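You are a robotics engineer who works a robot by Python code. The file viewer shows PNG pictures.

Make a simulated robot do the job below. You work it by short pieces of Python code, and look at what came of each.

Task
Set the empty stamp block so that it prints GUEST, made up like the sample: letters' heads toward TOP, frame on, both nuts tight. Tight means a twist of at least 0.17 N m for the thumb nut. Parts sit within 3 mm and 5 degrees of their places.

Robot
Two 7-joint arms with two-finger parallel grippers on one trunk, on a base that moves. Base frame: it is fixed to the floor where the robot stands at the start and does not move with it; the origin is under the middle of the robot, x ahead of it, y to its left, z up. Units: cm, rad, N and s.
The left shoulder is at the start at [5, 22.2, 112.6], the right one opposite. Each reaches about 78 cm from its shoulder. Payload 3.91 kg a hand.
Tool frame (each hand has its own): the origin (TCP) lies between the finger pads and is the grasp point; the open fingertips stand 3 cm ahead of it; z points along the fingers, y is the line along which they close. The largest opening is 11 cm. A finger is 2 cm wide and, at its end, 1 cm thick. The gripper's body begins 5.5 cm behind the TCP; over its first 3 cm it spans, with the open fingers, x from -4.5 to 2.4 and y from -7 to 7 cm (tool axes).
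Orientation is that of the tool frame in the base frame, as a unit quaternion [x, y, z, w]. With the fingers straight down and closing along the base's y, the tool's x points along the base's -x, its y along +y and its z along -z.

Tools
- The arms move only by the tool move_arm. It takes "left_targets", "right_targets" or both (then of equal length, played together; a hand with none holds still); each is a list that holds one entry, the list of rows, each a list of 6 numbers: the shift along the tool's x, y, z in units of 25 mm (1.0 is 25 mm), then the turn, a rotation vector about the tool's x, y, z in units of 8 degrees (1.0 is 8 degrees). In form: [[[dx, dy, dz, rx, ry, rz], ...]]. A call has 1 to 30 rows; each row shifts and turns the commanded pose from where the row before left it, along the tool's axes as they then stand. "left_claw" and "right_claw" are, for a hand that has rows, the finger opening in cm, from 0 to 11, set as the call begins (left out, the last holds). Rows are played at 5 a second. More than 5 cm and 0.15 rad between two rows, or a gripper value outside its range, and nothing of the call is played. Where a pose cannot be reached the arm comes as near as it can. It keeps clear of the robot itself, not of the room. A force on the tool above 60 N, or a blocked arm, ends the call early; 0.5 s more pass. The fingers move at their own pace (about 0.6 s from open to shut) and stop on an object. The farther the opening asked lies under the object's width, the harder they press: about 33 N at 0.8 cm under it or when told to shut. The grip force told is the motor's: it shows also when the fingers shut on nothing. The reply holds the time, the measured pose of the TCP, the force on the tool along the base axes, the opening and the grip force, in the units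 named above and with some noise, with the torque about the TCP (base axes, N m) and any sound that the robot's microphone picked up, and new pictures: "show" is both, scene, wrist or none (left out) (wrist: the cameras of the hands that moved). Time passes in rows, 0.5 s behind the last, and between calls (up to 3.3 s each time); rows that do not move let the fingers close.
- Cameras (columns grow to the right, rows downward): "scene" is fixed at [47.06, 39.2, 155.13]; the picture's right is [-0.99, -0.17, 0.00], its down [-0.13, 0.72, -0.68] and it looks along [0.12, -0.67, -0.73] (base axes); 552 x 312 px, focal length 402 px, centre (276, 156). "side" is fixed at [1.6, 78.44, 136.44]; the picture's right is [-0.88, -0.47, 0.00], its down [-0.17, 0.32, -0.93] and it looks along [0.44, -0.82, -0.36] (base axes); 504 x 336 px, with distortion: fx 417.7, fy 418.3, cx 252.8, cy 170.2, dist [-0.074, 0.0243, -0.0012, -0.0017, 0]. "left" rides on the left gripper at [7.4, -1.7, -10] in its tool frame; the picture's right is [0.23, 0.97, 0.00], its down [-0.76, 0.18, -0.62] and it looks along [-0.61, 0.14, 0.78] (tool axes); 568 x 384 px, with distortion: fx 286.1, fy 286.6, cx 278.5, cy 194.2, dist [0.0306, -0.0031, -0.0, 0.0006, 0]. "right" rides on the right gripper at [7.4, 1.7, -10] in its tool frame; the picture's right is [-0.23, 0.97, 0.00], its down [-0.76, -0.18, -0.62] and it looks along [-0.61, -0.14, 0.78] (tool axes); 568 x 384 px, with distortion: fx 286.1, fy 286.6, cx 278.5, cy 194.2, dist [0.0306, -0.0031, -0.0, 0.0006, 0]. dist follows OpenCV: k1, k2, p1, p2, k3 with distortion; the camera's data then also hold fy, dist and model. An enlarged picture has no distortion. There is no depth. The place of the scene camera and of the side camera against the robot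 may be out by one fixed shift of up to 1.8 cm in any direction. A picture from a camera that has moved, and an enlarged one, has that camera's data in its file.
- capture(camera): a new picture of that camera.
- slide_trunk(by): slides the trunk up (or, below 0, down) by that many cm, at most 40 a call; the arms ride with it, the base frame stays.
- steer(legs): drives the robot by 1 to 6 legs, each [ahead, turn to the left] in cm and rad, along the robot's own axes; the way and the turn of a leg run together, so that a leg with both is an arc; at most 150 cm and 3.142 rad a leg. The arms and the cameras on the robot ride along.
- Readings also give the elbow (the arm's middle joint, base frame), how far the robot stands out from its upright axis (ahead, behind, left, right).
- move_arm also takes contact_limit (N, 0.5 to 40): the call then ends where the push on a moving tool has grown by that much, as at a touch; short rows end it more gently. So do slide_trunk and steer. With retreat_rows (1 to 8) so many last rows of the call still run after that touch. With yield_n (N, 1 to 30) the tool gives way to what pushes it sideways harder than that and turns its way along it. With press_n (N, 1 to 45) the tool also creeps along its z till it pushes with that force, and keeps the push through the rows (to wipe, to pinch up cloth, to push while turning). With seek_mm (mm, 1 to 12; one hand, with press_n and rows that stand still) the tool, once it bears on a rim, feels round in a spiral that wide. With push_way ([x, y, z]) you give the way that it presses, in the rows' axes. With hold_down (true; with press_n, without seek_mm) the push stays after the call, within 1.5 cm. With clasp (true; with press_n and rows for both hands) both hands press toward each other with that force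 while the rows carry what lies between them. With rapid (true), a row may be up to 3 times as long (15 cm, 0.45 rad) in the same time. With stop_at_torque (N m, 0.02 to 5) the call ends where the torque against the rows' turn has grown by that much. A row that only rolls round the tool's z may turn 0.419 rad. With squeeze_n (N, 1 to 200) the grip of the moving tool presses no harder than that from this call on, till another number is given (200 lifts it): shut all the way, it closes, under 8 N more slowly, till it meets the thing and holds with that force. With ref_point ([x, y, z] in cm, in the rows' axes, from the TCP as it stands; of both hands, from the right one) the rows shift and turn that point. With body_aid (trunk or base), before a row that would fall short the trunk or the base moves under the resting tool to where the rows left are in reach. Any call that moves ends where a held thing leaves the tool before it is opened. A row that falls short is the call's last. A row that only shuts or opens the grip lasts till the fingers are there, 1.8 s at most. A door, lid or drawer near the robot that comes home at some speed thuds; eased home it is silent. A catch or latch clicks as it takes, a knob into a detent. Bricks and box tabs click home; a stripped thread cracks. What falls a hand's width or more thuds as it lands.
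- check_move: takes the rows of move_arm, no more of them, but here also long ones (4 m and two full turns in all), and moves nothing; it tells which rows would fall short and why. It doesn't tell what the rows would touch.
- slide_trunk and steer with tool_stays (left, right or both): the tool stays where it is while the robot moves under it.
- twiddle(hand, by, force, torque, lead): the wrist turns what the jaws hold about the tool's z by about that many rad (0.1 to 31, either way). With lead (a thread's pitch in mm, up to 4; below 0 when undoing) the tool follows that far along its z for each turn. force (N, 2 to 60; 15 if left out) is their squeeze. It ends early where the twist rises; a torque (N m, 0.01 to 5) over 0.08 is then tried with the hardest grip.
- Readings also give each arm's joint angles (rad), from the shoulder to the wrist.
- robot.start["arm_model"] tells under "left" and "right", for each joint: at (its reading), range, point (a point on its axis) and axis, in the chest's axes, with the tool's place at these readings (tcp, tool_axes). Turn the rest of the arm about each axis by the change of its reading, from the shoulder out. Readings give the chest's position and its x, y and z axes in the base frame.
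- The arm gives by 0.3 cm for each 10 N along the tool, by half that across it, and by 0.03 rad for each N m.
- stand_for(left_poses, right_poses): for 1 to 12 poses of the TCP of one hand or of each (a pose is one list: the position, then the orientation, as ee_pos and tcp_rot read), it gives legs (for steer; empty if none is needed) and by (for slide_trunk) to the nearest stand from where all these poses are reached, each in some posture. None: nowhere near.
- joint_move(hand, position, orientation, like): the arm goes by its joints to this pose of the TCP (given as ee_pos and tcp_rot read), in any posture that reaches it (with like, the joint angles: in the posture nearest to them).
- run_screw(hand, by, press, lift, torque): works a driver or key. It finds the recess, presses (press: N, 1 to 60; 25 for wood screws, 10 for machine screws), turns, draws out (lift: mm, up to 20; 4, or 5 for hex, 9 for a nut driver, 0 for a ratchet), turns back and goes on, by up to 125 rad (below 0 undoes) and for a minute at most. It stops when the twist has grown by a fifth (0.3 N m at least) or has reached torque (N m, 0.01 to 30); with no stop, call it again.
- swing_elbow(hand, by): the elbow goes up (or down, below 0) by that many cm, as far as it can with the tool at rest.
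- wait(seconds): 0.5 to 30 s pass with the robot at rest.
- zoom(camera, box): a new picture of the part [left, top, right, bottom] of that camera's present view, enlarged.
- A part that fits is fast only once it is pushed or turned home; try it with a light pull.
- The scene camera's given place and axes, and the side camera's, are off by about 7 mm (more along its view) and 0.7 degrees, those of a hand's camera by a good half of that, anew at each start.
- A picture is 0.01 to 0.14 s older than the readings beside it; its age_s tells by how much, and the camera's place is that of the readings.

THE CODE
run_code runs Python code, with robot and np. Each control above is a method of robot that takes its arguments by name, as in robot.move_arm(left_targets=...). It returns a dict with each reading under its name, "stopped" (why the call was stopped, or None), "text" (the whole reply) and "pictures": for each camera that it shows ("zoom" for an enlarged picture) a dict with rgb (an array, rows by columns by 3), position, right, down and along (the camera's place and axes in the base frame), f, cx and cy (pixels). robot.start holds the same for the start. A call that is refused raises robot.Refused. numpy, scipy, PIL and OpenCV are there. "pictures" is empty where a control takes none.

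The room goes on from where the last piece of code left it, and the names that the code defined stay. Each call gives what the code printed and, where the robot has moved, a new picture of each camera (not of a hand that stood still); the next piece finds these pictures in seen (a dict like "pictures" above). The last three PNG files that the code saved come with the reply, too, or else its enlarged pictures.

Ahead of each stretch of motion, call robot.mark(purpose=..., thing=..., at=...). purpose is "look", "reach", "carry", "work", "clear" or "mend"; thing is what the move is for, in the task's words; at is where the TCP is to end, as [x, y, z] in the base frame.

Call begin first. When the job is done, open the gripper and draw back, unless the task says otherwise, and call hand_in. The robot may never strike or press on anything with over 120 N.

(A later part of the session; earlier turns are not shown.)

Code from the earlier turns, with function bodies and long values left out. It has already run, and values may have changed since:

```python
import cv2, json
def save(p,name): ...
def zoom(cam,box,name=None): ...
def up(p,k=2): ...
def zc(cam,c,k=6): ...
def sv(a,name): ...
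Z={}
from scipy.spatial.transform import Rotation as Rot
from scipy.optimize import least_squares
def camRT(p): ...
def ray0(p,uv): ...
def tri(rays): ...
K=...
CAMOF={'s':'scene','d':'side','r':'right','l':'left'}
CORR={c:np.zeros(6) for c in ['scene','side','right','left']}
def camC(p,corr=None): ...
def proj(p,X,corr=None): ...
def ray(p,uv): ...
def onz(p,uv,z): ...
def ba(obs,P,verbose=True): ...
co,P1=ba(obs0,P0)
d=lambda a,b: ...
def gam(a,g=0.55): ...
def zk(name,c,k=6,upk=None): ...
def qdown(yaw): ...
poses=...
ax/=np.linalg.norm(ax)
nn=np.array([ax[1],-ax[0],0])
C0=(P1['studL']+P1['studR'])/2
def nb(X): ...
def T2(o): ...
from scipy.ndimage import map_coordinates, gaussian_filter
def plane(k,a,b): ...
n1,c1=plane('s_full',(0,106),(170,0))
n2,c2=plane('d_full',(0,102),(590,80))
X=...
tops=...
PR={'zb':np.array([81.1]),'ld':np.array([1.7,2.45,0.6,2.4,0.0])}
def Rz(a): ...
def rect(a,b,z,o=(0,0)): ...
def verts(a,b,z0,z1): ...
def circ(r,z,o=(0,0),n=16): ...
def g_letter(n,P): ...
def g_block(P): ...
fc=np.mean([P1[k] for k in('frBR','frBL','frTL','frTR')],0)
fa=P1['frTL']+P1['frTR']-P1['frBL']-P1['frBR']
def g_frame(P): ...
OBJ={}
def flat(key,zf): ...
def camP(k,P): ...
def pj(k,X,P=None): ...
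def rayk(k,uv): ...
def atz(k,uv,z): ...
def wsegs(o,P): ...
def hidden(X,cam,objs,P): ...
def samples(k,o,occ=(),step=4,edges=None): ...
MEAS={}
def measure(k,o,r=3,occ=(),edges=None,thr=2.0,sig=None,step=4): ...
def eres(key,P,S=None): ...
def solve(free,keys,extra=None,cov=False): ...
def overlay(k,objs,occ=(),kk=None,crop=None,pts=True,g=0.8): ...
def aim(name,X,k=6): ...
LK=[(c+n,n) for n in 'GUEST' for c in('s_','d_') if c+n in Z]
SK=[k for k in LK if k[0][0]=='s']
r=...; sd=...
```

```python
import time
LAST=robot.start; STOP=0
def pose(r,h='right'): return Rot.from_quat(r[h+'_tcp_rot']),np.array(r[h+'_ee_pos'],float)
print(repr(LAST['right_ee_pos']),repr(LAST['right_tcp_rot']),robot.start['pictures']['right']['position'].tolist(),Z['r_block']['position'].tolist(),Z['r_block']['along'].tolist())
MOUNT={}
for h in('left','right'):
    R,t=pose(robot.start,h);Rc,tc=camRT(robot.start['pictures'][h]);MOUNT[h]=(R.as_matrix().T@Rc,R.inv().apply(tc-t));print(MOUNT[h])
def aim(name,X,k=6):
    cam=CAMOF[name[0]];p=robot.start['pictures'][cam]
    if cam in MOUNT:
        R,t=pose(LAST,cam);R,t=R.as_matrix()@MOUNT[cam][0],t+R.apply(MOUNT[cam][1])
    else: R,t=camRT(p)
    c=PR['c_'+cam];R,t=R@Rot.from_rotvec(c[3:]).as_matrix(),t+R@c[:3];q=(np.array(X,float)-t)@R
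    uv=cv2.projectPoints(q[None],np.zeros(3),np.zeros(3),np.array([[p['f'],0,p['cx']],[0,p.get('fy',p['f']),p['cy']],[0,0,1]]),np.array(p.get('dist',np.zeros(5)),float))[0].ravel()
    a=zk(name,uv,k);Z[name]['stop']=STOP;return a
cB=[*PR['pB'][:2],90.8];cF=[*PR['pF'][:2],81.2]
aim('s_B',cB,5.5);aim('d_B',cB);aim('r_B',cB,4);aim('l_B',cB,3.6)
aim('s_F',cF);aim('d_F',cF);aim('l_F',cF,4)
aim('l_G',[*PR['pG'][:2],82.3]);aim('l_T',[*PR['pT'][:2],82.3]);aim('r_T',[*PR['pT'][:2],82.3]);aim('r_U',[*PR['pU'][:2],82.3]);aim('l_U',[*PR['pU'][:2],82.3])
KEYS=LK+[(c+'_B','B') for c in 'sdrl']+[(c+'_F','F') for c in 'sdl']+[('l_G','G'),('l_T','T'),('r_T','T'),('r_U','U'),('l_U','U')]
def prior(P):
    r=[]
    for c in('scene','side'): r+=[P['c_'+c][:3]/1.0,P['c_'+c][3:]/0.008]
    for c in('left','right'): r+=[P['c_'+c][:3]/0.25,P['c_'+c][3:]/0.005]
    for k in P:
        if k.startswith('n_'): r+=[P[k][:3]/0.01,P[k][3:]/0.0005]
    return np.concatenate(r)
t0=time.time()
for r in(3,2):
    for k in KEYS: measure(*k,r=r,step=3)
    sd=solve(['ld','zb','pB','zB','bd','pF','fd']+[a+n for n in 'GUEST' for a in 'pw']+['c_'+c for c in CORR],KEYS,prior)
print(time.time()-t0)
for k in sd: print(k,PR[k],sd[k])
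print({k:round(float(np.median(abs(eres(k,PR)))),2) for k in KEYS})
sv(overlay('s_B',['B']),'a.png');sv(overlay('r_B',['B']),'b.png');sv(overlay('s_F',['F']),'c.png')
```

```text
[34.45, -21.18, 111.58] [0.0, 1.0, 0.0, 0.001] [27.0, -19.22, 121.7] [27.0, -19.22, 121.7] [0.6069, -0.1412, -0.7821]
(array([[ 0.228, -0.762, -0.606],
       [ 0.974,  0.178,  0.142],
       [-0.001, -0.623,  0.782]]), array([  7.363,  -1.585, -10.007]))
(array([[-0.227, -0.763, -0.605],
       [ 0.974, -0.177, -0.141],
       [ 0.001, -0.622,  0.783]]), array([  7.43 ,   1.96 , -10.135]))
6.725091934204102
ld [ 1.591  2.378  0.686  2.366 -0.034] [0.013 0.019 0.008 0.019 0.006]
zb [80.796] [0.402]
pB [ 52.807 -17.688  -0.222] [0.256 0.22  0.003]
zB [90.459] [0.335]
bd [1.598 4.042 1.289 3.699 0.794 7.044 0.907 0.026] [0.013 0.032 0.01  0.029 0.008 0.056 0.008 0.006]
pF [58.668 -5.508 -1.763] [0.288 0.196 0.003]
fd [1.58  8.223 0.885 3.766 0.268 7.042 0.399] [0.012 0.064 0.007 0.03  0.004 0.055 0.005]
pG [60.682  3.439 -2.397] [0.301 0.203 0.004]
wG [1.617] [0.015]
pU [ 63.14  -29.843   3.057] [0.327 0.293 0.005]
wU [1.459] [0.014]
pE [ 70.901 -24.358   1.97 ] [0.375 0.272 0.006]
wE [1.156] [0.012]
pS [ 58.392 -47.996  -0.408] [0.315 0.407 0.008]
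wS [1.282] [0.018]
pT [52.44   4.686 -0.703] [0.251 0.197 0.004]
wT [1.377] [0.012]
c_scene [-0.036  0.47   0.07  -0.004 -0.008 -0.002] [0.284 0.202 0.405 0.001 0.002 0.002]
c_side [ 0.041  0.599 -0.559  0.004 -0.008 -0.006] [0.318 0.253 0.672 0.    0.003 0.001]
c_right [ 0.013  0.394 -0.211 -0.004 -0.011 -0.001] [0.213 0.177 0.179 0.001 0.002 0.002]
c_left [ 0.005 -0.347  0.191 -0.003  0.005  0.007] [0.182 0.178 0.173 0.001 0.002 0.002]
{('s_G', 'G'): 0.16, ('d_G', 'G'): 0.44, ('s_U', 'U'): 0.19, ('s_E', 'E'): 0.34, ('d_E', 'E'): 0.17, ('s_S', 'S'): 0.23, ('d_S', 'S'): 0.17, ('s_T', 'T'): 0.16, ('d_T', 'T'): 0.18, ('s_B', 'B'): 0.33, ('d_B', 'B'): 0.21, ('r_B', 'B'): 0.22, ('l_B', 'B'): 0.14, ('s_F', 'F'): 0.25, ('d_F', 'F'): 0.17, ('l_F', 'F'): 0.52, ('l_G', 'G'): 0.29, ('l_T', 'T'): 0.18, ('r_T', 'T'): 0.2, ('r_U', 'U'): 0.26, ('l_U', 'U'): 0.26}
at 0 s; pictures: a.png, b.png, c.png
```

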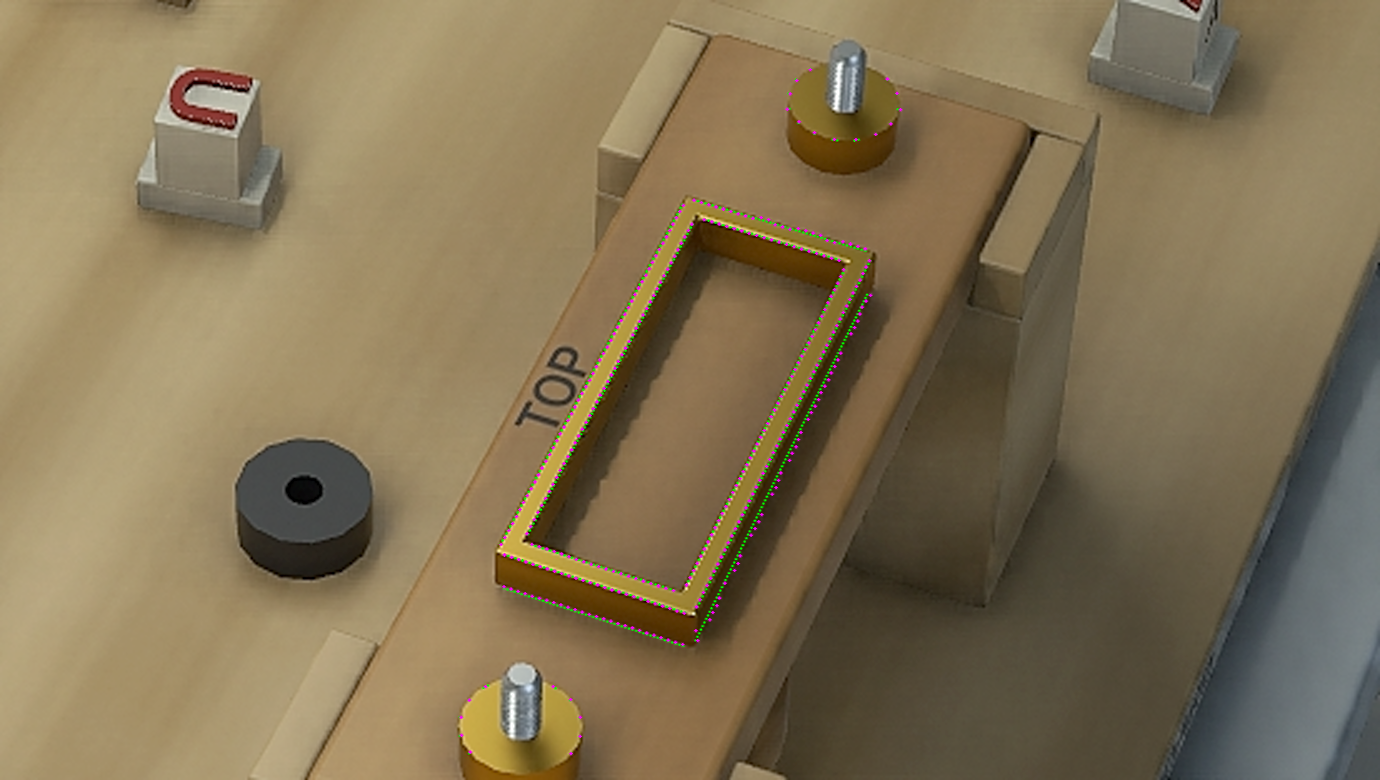

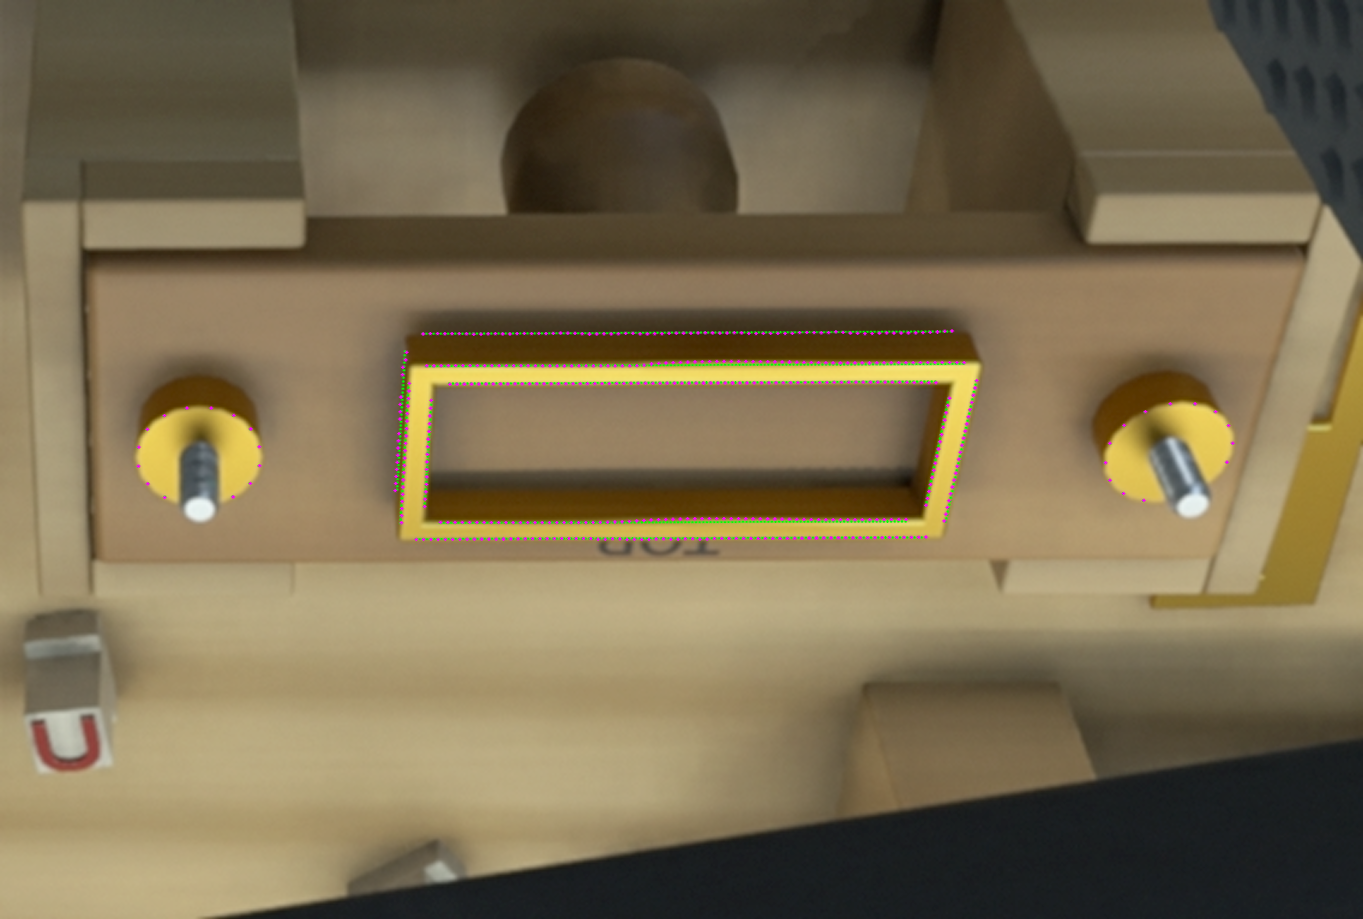

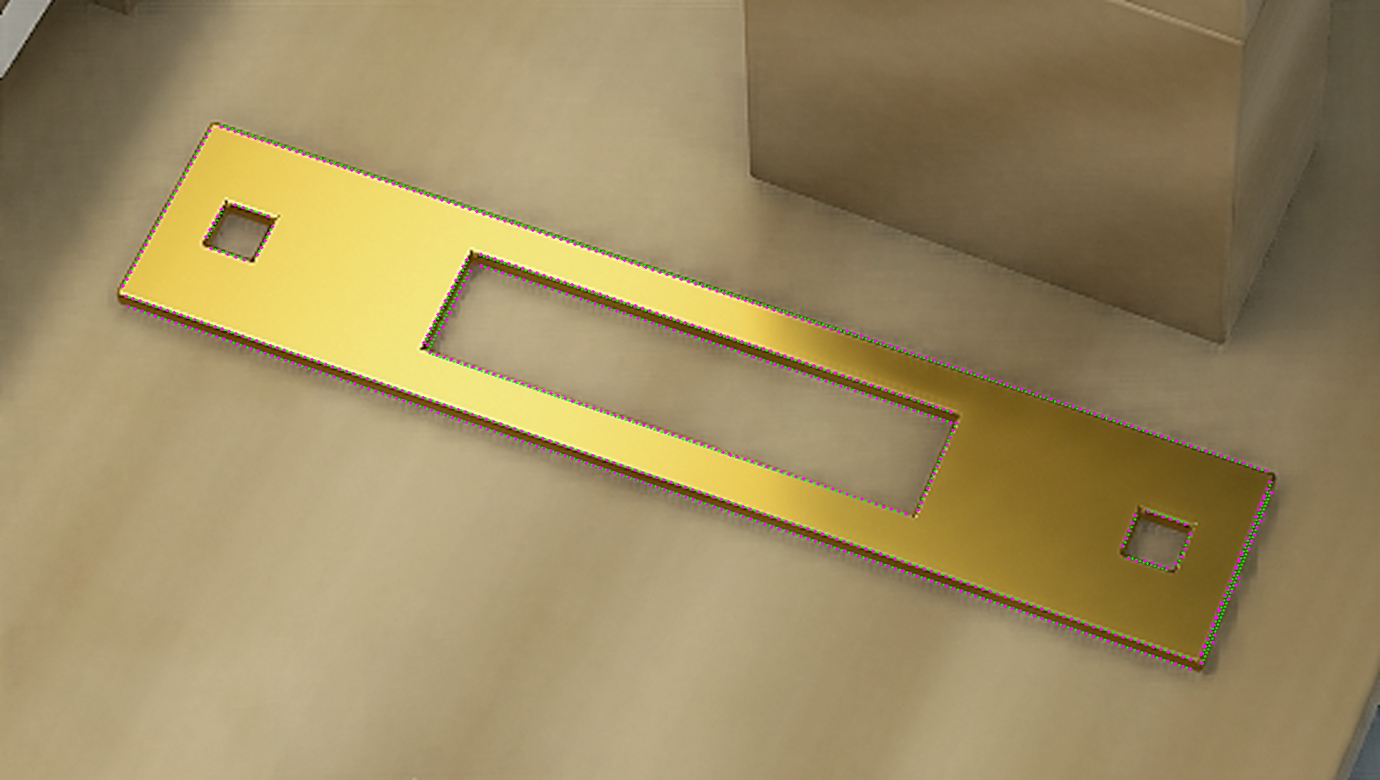

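```python
def mount(s):
    al=np.array([-0.6065,-s*0.1415,0.7824]);al/=np.linalg.norm(al);ri=np.array([-s*0.1415,0.6065,0]);ri/=np.linalg.norm(ri)
    return np.array([ri,np.cross(al,ri),al]).T,np.array([7.4,s*1.725,-10.0])
MOUNT={'right':mount(1),'left':mount(-1)}
def campose(p,h='right'):
    Rc,tc=camRT(p);R=Rc@MOUNT[h][0].T;return Rot.from_matrix(R),tc-R@MOUNT[h][1]
NOW={h:campose(robot.start['pictures'][h],h) for h in MOUNT}
CMD={h:(qdown(180),NOW[h][1].copy()) for h in MOUNT}
def pose_read(r,h='right'): return Rot.from_quat(r[h+'_tcp_rot']),np.array(r[h+'_ee_pos'],float)
def pose(r,h='right'): return NOW[h]
YAW={'left':180.,'right':180.}
def yawof(R): x=R.as_matrix()[:,0];return np.degrees(np.arctan2(x[1],x[0]))
def curve(pts,rad):
    pts=[np.array(p,float) for p in pts];out=[pts[0]]
    for i in range(1,len(pts)-1):
        a,b,c=pts[i-1:i+2];la,lc=np.linalg.norm(b-a),np.linalg.norm(c-b);r=rad[i-1] if np.ndim(rad) else rad
        ra=min(r,la*(1 if i==1 else .5));rc=min(r,lc*(1 if i==len(pts)-2 else .5))
        p0=b+(a-b)/max(la,1e-9)*ra;p2=b+(c-b)/max(lc,1e-9)*rc
        out+=[(1-t)**2*p0+2*t*(1-t)*b+t*t*p2 for t in np.linspace(0,1,15)]
    out=np.array(out+[pts[-1]]);s=np.r_[0,np.cumsum(np.linalg.norm(np.diff(out,axis=0),axis=1))]
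    return (lambda u:np.array([np.interp(u*s[-1],s,out[:,i]) for i in range(3)]).T),s[-1]
def trap(t,a=0.25):
    t=np.clip(t,0,1);v=1/(1-a)
    return np.where(t<a,v*t*t/(2*a),np.where(t>1-a,1-v*(1-t)**2/(2*a),v*(t-a/2)))
def plan(pts,yaw=None,h='right',rad=5,v=3.5,n=None,win=(0,1),tilt=None,ease=0.25):
    R0,p0=CMD[h];y0=YAW[h];yaw=y0 if yaw is None else yaw
    t0=(R0*qdown(y0).inv()).as_rotvec();t1=t0 if tilt is None else np.array(tilt,float)
    f,L=curve([p0]+list(pts),rad)
    n=n or int(min(30,max(2,np.ceil(L/v/(1-ease)),np.ceil(abs(np.radians(yaw-y0))/0.145/0.88/(win[1]-win[0])))))
    t=np.arange(1,n+1)/n;ps=f(trap(t,ease));w=trap((t-win[0])/(win[1]-win[0]),0.12)
    Rs=[Rot.from_rotvec(t0+(t1-t0)*u)*qdown(y0+(yaw-y0)*u) for u in w];rows=[];R,p=R0,p0
    for R2,p2 in zip(Rs,ps):
        rows.append(np.r_[R.inv().apply(p2-p)/2.5,np.degrees((R.inv()*R2).as_rotvec())/8].tolist());R,p=R2,p2
    return dict(h=h,rows=rows,end=(R,p),yaw=yaw,ps=ps,yaws=y0+(yaw-y0)*w)
def check(pl): return robot.check_move(**{pl['h']+'_targets':[pl['rows']]})['text']
LOG=[]
def after(r,h='right',show=True):
    global LAST,STOP
    LAST=r;STOP+=1
    p=robot.capture(camera=h)['pictures'][h];NOW[h]=campose(p,h);R,t=NOW[h]
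    LOG.append((h,NOW[h],pose_read(r,h),CMD[h]))
    if show: print('t',r['t'],'stopped',r['stopped'],'| tcp',t,'yaw %.2f'%yawof(R),'z',R.as_matrix()[:,2],'| vs cmd',t-CMD[h][1],np.degrees((R*CMD[h][0].inv()).as_rotvec()),'| read-cam',pose_read(r,h)[1]-t,'\n   F',r[h+'_ft_force'],'M',r[h+'_moment'],'w',r[h+'_width'],'grip',r[h+'_gripper_force'],'q',r[h+'_joint angles'],'elbow',r[h+'_elbow'],'chest',r['chest position'],{k:v for k,v in r.items() if k not in robot.start})
    return r
def run(pl,claw=None,**kw):
    h=pl['h'];a={h+'_targets':[pl['rows']]}
    if claw is not None: a[h+'_claw']=claw
    r=robot.move_arm(**a,**kw);CMD[h]=pl['end'];YAW[h]=pl['yaw']
    return after(r,h)
plL=plan([[34,36,112],[24,44,86]],h='left',rad=14,v=4.5)
print(len(plL['rows']),check(plL)); print(NOW)
```

```text
18 every row is in reach
{'right': (Rotation.from_matrix(array([[-1.   , -0.001,  0.   ],
                            [-0.001,  1.   , -0.   ],
                            [-0.   , -0.   , -1.   ]])), array([ 34.405, -20.942, 111.703])), 'left': (Rotation.from_matrix(array([[-1.   , -0.003, -0.   ],
                            [-0.003,  1.   , -0.001],
                            [ 0.   , -0.001, -1.   ]])), array([ 39.862,   6.841, 120.635]))}
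at 0 s; pictures: scene, side
```

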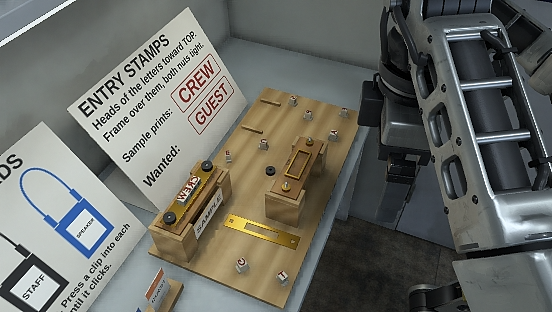

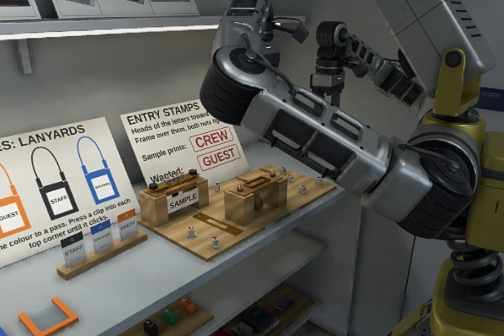

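```python
robot.mark(purpose='clear',thing='left hand out of the way of the stamp board',at=[24,44,86])
r=run(plL); print(r['text'])
```

```text
t 4.0 stopped None | tcp [23.966 43.994 85.959] yaw -179.89 z [-0.    -0.001 -1.   ] | vs cmd [-0.034 -0.006 -0.041] [-0.03   0.001  0.113] | read-cam [-0.146 -0.124  0.191] 
   F [0.2, 0.2, 1.1] M [0.01, 0.01, -0.01] w 11.02 grip 0.0 q [1.878, 1.963, -2.091, 2.215, 1.337, -1.456, 0.297] elbow [-3.87, 50.37, 108.86] chest [0.07, 0.06, 112.67] {"left joints allow a turn about the tool's z of": [3.316, -2.793]}
t: 4.0
left_ee_pos: [23.82, 43.87, 86.15]
left_tcp_rot: [-0.001, 1.0, -0.001, 0.0]
left_ft_force: [0.2, 0.2, 1.1]
left_moment: [0.01, 0.01, -0.01]
left_width: 11.02
left_gripper_force: 0.0
left_joint angles: [1.878, 1.963, -2.091, 2.215, 1.337, -1.456, 0.297]
left_elbow: [-3.87, 50.37, 108.86]
right_ee_pos: [34.45, -21.18, 111.58]
right_tcp_rot: [0.0, 1.0, 0.0, 0.001]
right_ft_force: [0.6, -0.4, 0.8]
right_moment: [-0.03, 0.02, 0.0]
right_width: 11.02
right_gripper_force: 0.1
right_joint angles: [1.791, 0.913, -1.175, 2.021, -1.169, 2.009, -1.915]
right_elbow: [23.94, -44.6, 117.88]
left joints allow a turn about the tool's z of: [3.316, -2.793]
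trunk travel left (down, up): [-36.8, 11.4]
robot x, y, heading: [0.04, -0.26, -0.003]
stands out: [38.9, 29.3, 56.6, 51.4]
chest position: [0.07, 0.06, 112.67]
chest axes: [[1.0, 0.0, 0.0], [0.0, 1.0, 0.0], [0.0, 0.0, 1.0]]
at 4 s; pictures: scene, left, side
```

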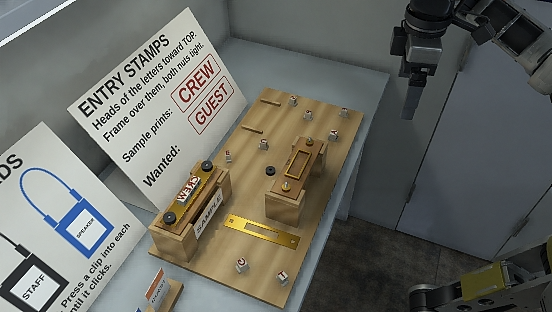

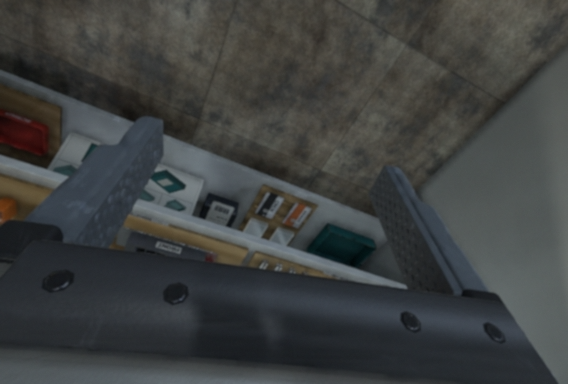

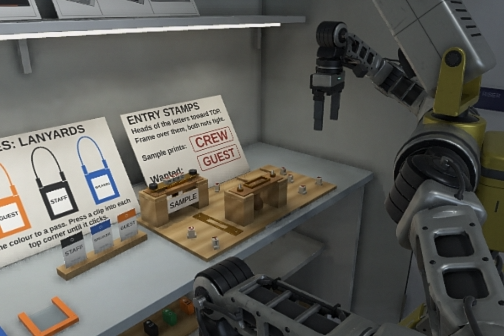

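```python
p=dict(seen['left']);p['cam']='left'
W=[nb(onz(p,uv,0)) for uv in [(425,190),(560,50),(280,175)]];print(W, 'elbow b',nb(np.array([11,57,0])),'hand',nb(np.array([44,51,0])))
assert min(W[0][1],W[1][1])>70
robot.mark(purpose='reach',thing='stamp board with the letters',at=[49.4,-20.9,111.7])
r=robot.steer(legs=[[15,0]]);after(r);print(r['text'])
```

```text
[array([ 45.901, 134.696,  -0.   ]), array([-13.637, 132.798,   0.   ]), array([65.602, 75.48 ,  0.   ])] elbow b [-2.026 58.016  0.   ] hand [31.48  59.548  0.   ]
t 5.6 stopped None | tcp [ 49.103 -21.09  111.753] yaw 179.71 z [-0.001  0.    -1.   ] | vs cmd [14.698 -0.149  0.05 ] [ 0.011  0.049 -0.287] | read-cam [-0.083  0.02  -0.023] 
   F [0.0, -0.3, -0.5] M [0.0, 0.0, -0.01] w 11.02 grip 0.0 q [1.791, 0.913, -1.175, 2.021, -1.169, 2.009, -1.915] elbow [38.73, -44.61, 118.14] chest [14.76, -0.06, 112.81] {}
t: 5.6
left_ee_pos: [38.74, 43.74, 86.16]
left_tcp_rot: [0.001, 1.0, -0.001, 0.001]
left_ft_force: [0.4, -0.1, -0.6]
left_moment: [-0.03, -0.01, -0.02]
left_width: 11.02
left_gripper_force: 0.1
left_joint angles: [1.88, 1.962, -2.089, 2.215, 1.339, -1.456, 0.298]
left_elbow: [11.13, 50.65, 108.93]
right_ee_pos: [49.02, -21.07, 111.73]
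right_tcp_rot: [0.002, 1.0, 0.0, 0.0]
right_ft_force: [0.0, -0.3, -0.5]
right_moment: [0.0, 0.0, -0.01]
right_width: 11.02
right_gripper_force: 0.0
right_joint angles: [1.791, 0.913, -1.175, 2.021, -1.169, 2.009, -1.915]
right_elbow: [38.73, -44.61, 118.14]
trunk travel left (down, up): [-36.9, 11.3]
robot x, y, heading: [14.78, 0.26, 0.001]
stands out: [39.0, 29.3, 56.6, 51.4]
chest position: [14.76, -0.06, 112.81]
chest axes: [[1.0, -0.0031, -0.0003], [0.0031, 1.0, 0.0], [0.0003, 0.0, 1.0]]
at 6 s; pictures: scene, right, left, side
```

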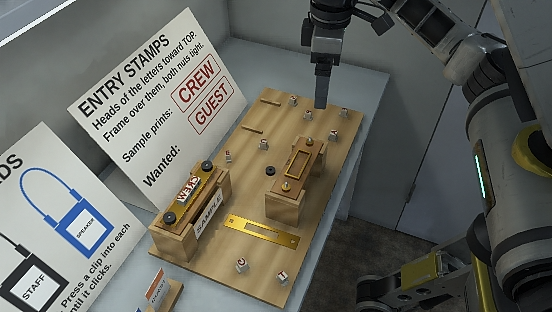

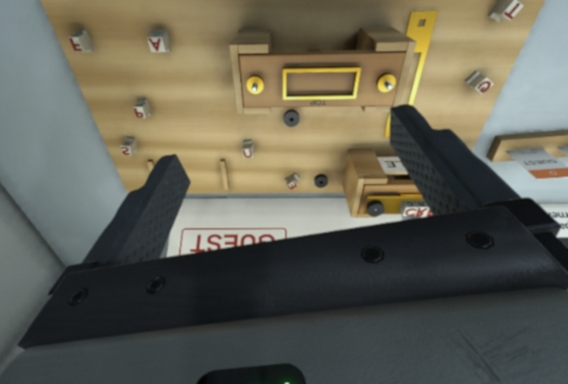

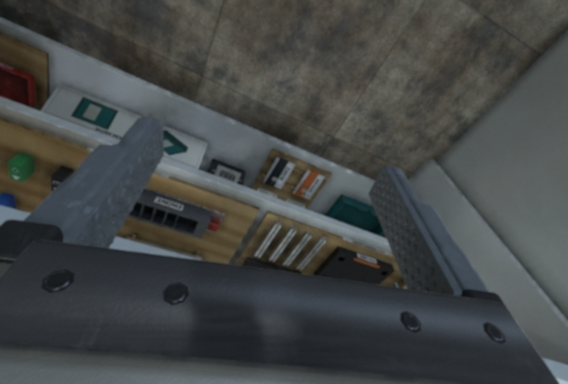

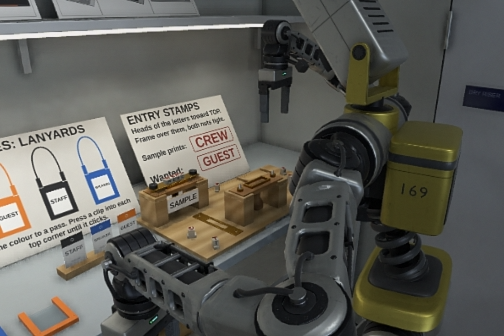

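```python
YAW['right']=yawof(NOW['right'][0])%360;CMD['right']=(qdown(YAW['right']),NOW['right'][1].copy())
cB=[*PR['pB'][:2],90.6]
aim('r2_B',cB,3.3);new=[('r2_B','B')]
for n in 'GUEST': aim('r2_'+n,[*PR['p'+n][:2],82.1]);new.append(('r2_'+n,n))
KEYS+=new
for s in(0,2): PR['n_%d'%s]=np.zeros(6)
FREE=['ld','zb','pB','zB','bd','pF','fd']+[a+n for n in 'GUEST' for a in 'pw']+['c_'+c for c in CORR]
for r in(7,3,2):
    for k in new: measure(*k,r=r,step=3)
    sd=solve(FREE+['n_2'],KEYS,prior)
for k in sd: print(k,PR[k],sd[k])
print({k:round(float(np.median(abs(eres(k,PR)))),2) for k in new})
R,t=NOW['right']
a=aim('r2_fa',t+R.apply([0,5.8,2.0]),4);b=aim('r2_fb',t+R.apply([0,-5.8,2.0]),4)
sv(np.hstack([gam(b)[:,330:1030],gam(a)[:,330:1030]]),'a.png')
a=aim('s2_f',t+[0,0,-1],4);b=aim('d2_f',t+[0,0,-1],6)
sv(np.hstack([gam(a)[:780,330:1030],gam(b)[:780,330:1030]]),'b.png')
sv(overlay('r2_E',['E']),'c.png')
```

```text
ld [ 1.589  2.376  0.682  2.357 -0.028] [0.003 0.004 0.004 0.005 0.004]
zb [80.939] [0.18]
pB [ 52.771 -17.554  -0.224] [0.174 0.173 0.001]
zB [90.542] [0.177]
bd [1.601 4.034 1.284 3.692 0.79  7.028 0.905 0.027] [0.002 0.005 0.002 0.005 0.005 0.009 0.004 0.006]
pF [58.615 -5.364 -1.764] [0.175 0.174 0.001]
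fd [1.576 8.201 0.882 3.754 0.265 7.023 0.398] [0.002 0.011 0.002 0.006 0.003 0.01  0.004]
pG [60.645  3.557 -2.398] [0.176 0.176 0.002]
wG [1.616] [0.005]
pU [ 63.034 -29.627   3.056] [0.177 0.177 0.003]
wU [1.461] [0.006]
pE [ 70.775 -24.159   1.969] [0.179 0.178 0.005]
wE [1.16] [0.007]
pS [ 58.269 -47.743  -0.407] [0.179 0.181 0.004]
wS [1.297] [0.008]
pT [52.425  4.808 -0.702] [0.175 0.174 0.002]
wT [1.38] [0.005]
c_scene [-0.253  0.433  0.054 -0.005 -0.005 -0.002] [0.184 0.176 0.185 0.    0.001 0.001]
c_side [-0.158  0.563 -0.451  0.004 -0.007 -0.006] [0.204 0.177 0.21  0.    0.001 0.001]
c_right [-0.025  0.323 -0.154 -0.005 -0.007  0.   ] [0.172 0.172 0.172 0.    0.001 0.001]
c_left [ 0.027 -0.276  0.136 -0.003  0.006  0.009] [0.173 0.172 0.172 0.    0.001 0.001]
n_2 [ 0.    -0.014  0.017  0.     0.001 -0.002] [0.01  0.009 0.009 0.    0.    0.   ]
{('r2_B', 'B'): 0.2, ('r2_G', 'G'): 0.32, ('r2_U', 'U'): 0.2, ('r2_E', 'E'): 0.21, ('r2_S', 'S'): 0.2, ('r2_T', 'T'): 0.16}
at 6 s; pictures: a.png, b.png, c.png
```

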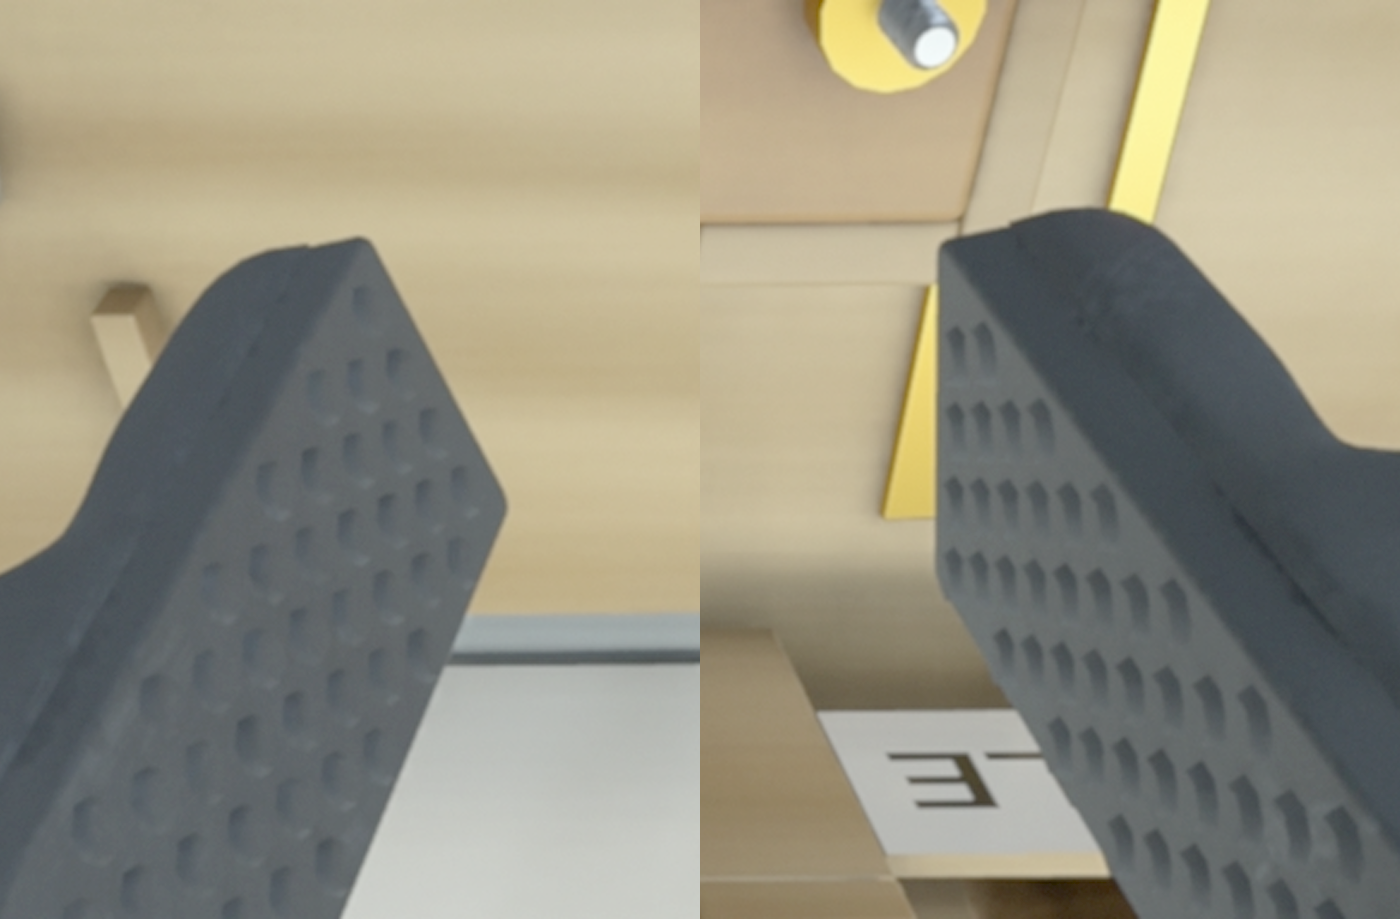

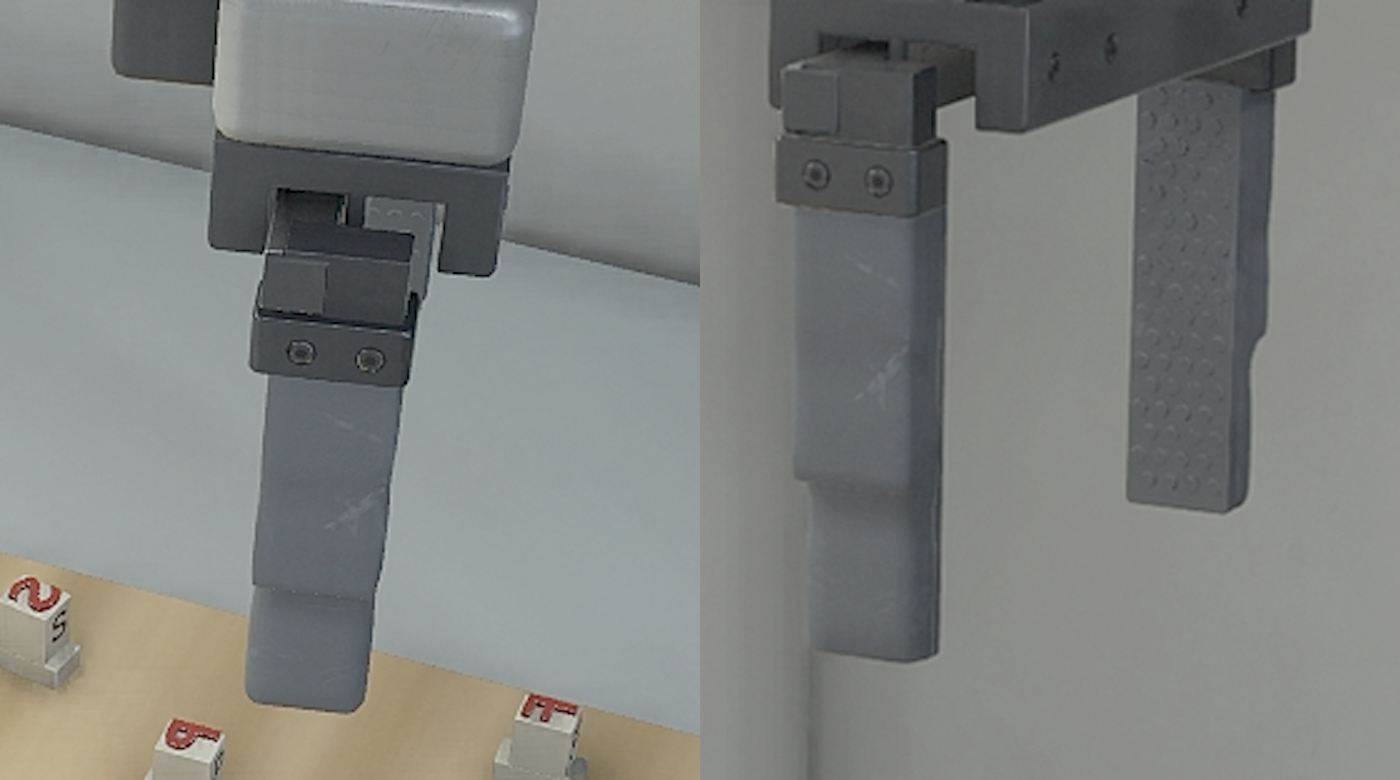

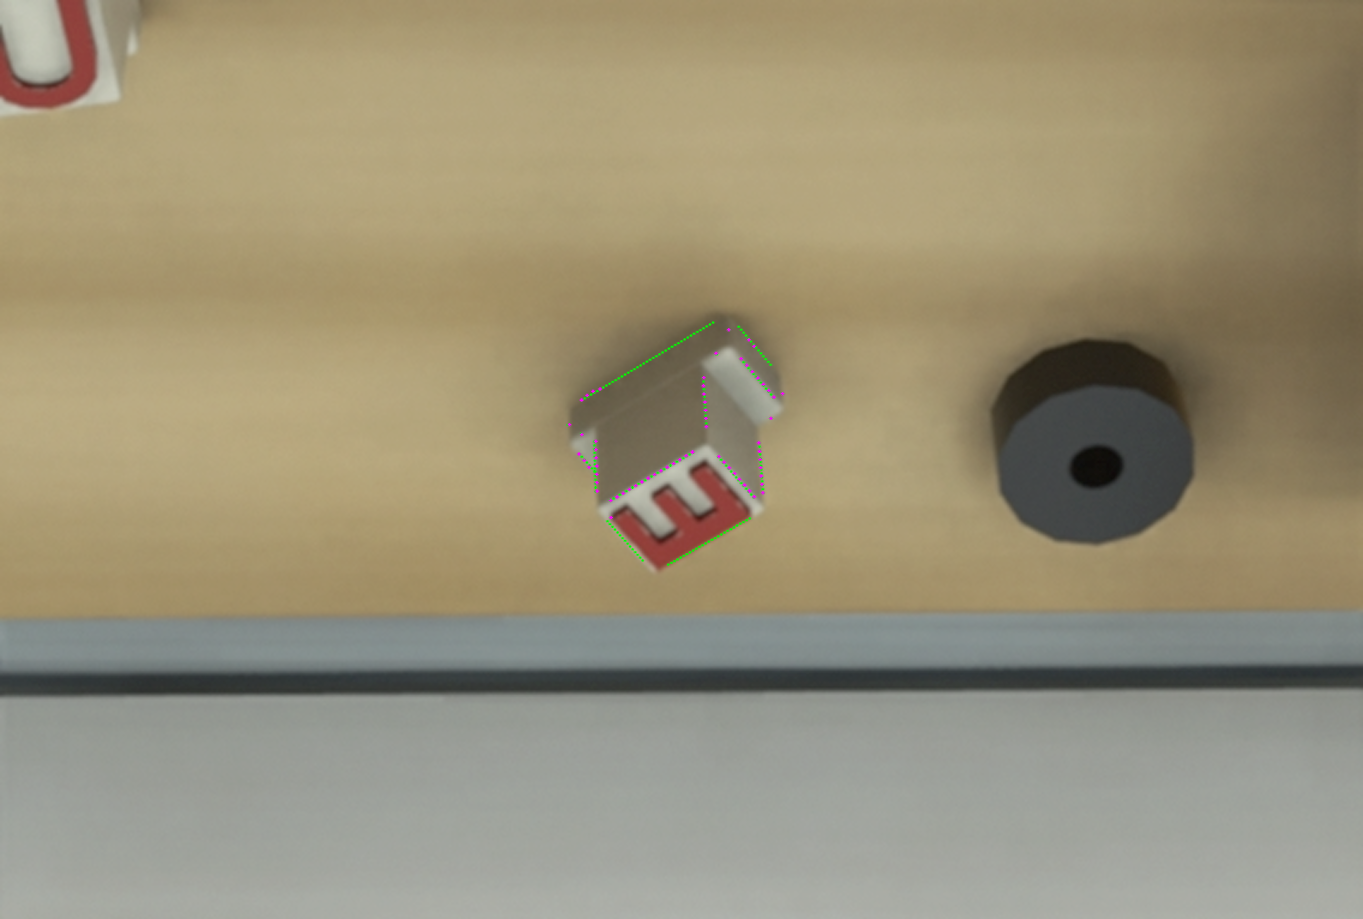

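```python
PR['pad']=np.array([1.0,3.0,0.0])
def g_pads(w,P):
    hx,zt,dy=P['pad'];s=[];bx=[]
    for j in(1,-1):
        y=j*(w/2+dy)
        s+=[([hx-.1,y,zt],[-hx+.1,y,zt]),([-hx,y,zt-.1],[-hx,y,-1.0]),([hx,y+j*.08,zt],[hx,y+j*.33,zt]),([hx,y,zt-.1],[hx,y,-1.0])]
        bx.append(([-hx,min(y,y+j*1.0),-6],[hx,max(y,y+j*1.0),zt]));bx.append(([-hx,min(y,y+j*1.5),-6],[hx,max(y,y+j*1.5),0.4]))
    bx.append(([-4.5,-7,-14],[2.4,7,-5.4]))
    return np.array(s,float),bx
TOOL={}
def addhand(w=None):
    s=STOP;R,t=NOW['right'];w=LAST['right_width'] if w is None else w;TOOL[s]=(R.as_matrix(),t.copy())
    OBJ['H%d'%s]=((lambda P,w=w:g_pads(w,P)),(lambda P,s=s:TOOL[s]));return 'H%d'%s
H=addhand()
def prior(P):
    r=[(P['pad']-[0.99,2.99,0.01])/0.01]
    for c in('scene','side'): r+=[P['c_'+c][:3]/1.0,P['c_'+c][3:]/0.008]
    for c in('left','right'): r+=[P['c_'+c][:3]/0.25,P['c_'+c][3:]/0.005]
    for k in P:
        if k=='n_0': r+=[P[k][:3]/0.1,P[k][3:]/0.003]
        elif k.startswith('n_'): r+=[P[k][:3]/0.01,P[k][3:]/0.0005]
    return np.concatenate(r)
# corner points first
R,t=TOOL[STOP]
cp=[('r2_fb',(330+366,235),[1,-5.51,3]),('r2_fb',(330+510,505),[-1,-5.51,3]),('r2_fa',(330+240,243),[1,5.51,3]),('r2_fa',(330+235,585),[-1,5.51,3])]
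for k,uv,x in cp: print(pj(k,R@x+t)*K[k],uv)
ex=lambda P:np.r_[prior(P),np.concatenate([(pj(k,R@x+t,P)*K[k]-uv)/2 for k,uv,x in cp])]
sd=solve(FREE+['n_0'],KEYS,ex);PR['n_2']*=0
sd=solve(FREE+['n_0'],KEYS,ex);print(PR['c_right'],PR['zb'],PR['n_0'])
hk=[('r2_fa',H),('r2_fb',H)];KEYS+=hk
for r in(5,2):
    for k in hk: measure(*k,r=r,step=6,edges=[0,1,2,4,5,6])
    sd=solve(FREE+['n_0','pad'],KEYS,prior)
for k in sd: print(k,PR[k],sd[k])
sv(np.hstack([overlay('r2_fb',[H],g=.6)[:,330:1030],overlay('r2_fa',[H],g=.6)[:,330:1030]]),'a.png');sv(overlay('d2_f',[H],g=.6),'b.png')
```

```text
[691.073 201.867] (696, 235)
[840.83  486.542] (840, 505)
[565.134 203.04 ] (570, 243)
[563.042 556.395] (565, 585)
[-0.045  0.148 -0.15  -0.005 -0.005 -0.004] [80.748] [ 0.042  0.069 -0.074  0.002 -0.003  0.002]
ld [ 1.592  2.381  0.681  2.36  -0.026] [0.007 0.011 0.005 0.011 0.004]
zb [80.818] [0.182]
pB [ 52.65  -17.545  -0.223] [0.051 0.013 0.001]
zB [90.451] [0.14]
bd [1.603 4.041 1.285 3.698 0.792 7.04  0.906 0.027] [0.007 0.018 0.006 0.016 0.006 0.031 0.005 0.006]
pF [58.499 -5.344 -1.763] [0.077 0.063 0.001]
fd [1.579 8.214 0.884 3.76  0.266 7.034 0.398] [0.007 0.036 0.004 0.017 0.003 0.031 0.004]
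pG [60.528  3.593 -2.397] [0.086 0.101 0.002]
wG [1.621] [0.009]
pU [ 62.938 -29.654   3.057] [0.095 0.05  0.003]
wU [1.465] [0.009]
pE [ 70.69  -24.167   1.97 ] [0.129 0.033 0.004]
wE [1.162] [0.009]
pS [ 58.176 -47.816  -0.407] [0.077 0.128 0.004]
wS [1.301] [0.01]
pT [52.295  4.844 -0.703] [0.053 0.106 0.002]
wT [1.382] [0.007]
c_scene [-0.129  0.546 -0.03  -0.005 -0.006 -0.003] [0.084 0.095 0.277 0.    0.001 0.001]
c_side [-0.025  0.655 -0.701  0.003 -0.007 -0.006] [0.098 0.119 0.456 0.    0.001 0.   ]
c_right [-0.027  0.182 -0.191 -0.005 -0.006 -0.002] [0.012 0.011 0.029 0.    0.001 0.001]
c_left [ 0.054 -0.453  0.169 -0.004  0.009  0.007] [0.127 0.064 0.043 0.001 0.001 0.001]
n_0 [ 0.067  0.069 -0.074  0.002 -0.003  0.002] [0.025 0.05  0.04  0.    0.    0.   ]
pad [0.968 2.99  0.014] [0.006 0.01  0.01 ]
at 6 s; pictures: a.png, b.png
```

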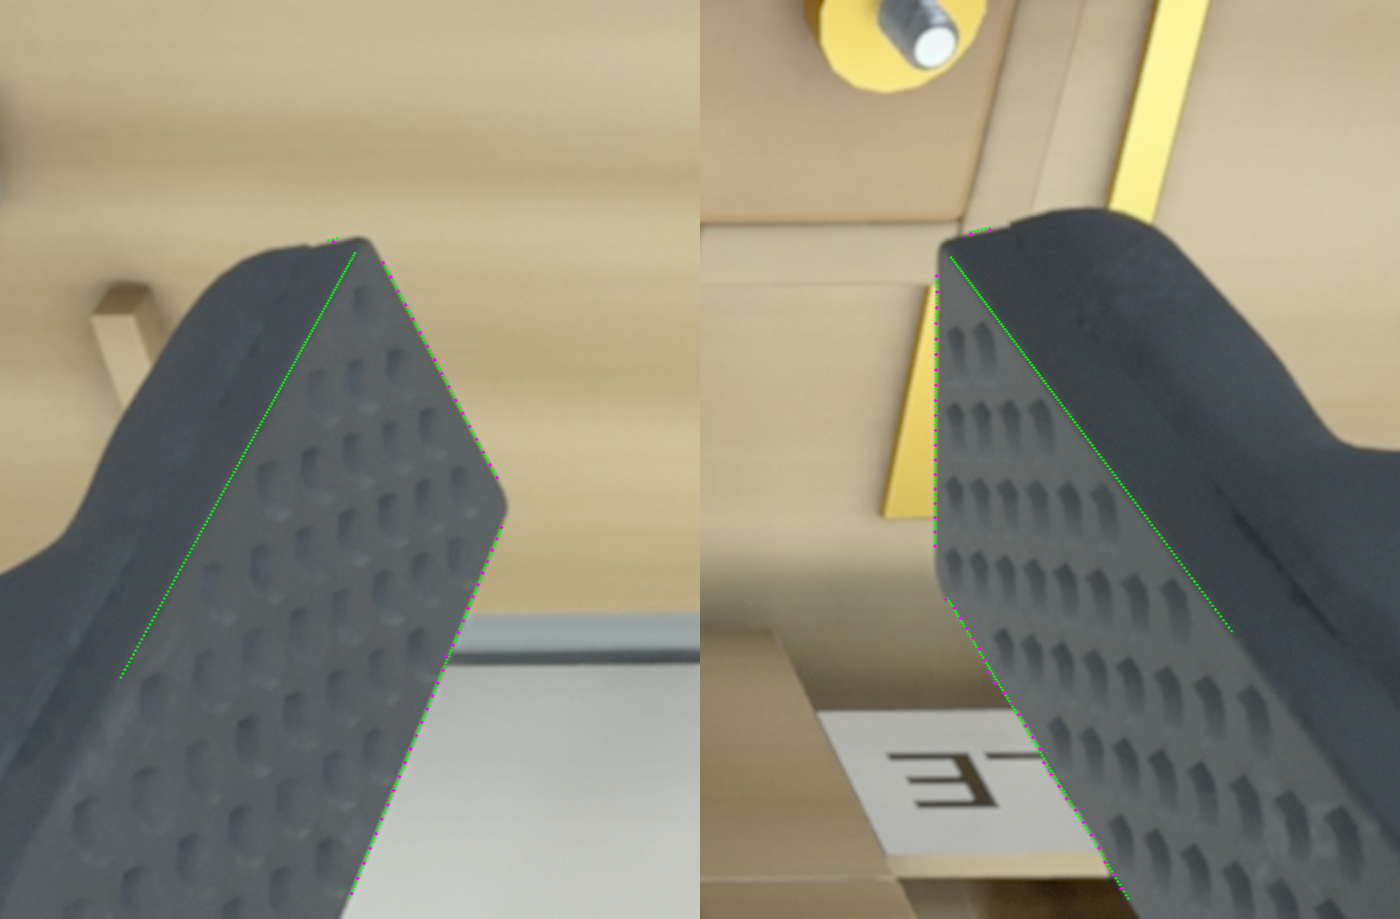

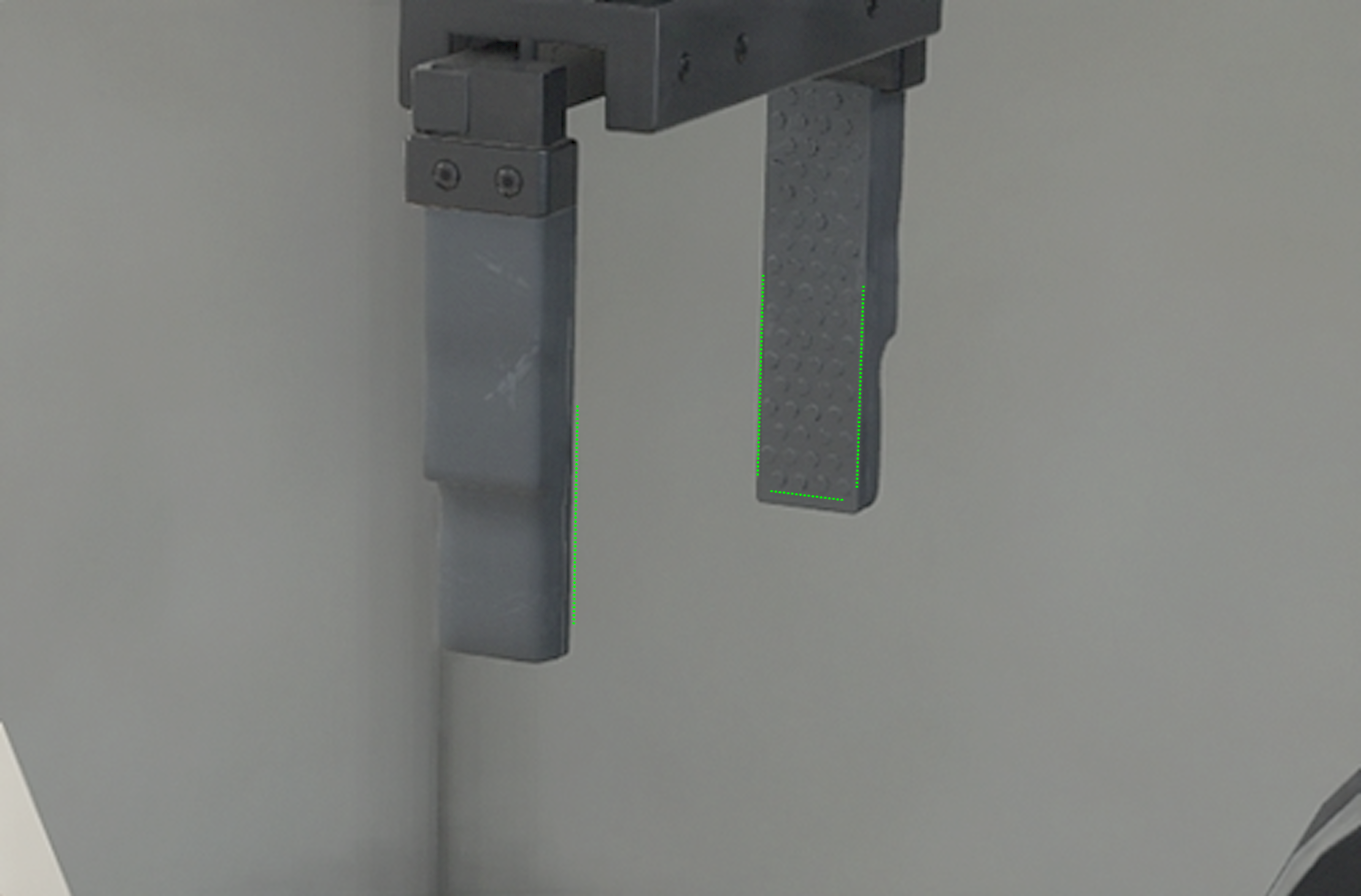

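```python
k=('d2_f',H);KEYS.append(k)
for r in(6,2):
    measure(*k,r=r,step=3,edges=[4,5],thr=5);sd=solve(FREE+['n_0','pad'],KEYS,prior)
for k in ['zb','zB','pB','bd','c_right','n_0','pG']: print(k,PR[k],sd[k])
yG=np.degrees(PR['pG'][2])+270
tg=np.array([*PR['pG'][:2],PR['zb'][0]+7.2])
pl=plan([tg+[-1,-2,13],tg],yaw=yG,rad=11,v=3.5,win=(0,0.85));c=check(pl);print(len(pl['rows']),c)
if c.startswith('every'):
    robot.mark(purpose='reach',thing='letter G',at=(tg-[0,0,3.15]).tolist())
    run(pl,claw=3.4)
```

```text
zb [80.901] [0.107]
zB [90.516] [0.081]
pB [ 52.625 -17.549  -0.223] [0.026 0.011 0.001]
bd [1.6   4.033 1.283 3.691 0.79  7.027 0.905 0.027] [0.005 0.011 0.004 0.01  0.005 0.019 0.004 0.006]
c_right [-0.026  0.184 -0.196 -0.005 -0.006 -0.002] [0.012 0.01  0.027 0.    0.001 0.001]
n_0 [ 0.073  0.088 -0.057  0.002 -0.003  0.002] [0.023 0.036 0.028 0.    0.    0.   ]
pG [60.488  3.546 -2.397] [0.051 0.062 0.002]
15 every row is in reach
t 9.1 stopped None | tcp [60.524  3.476 88.2  ] yaw 133.03 z [-0.     0.001 -1.   ] | vs cmd [ 0.036 -0.07   0.099] [0.075 0.022 0.382] | read-cam [-0.084  0.074 -0.05 ] 
   F [0.0, -0.1, 0.5] M [-0.02, -0.01, -0.01] w 3.41 grip 0.0 q [1.571, 0.077, -1.765, 1.326, -1.522, 1.381, -1.079] elbow [49.45, -22.68, 112.35] chest [14.8, -0.06, 112.85] {"right joints allow a turn about the tool's z of": [4.014, -1.92]}
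at 9 s; pictures: scene, right, side
```

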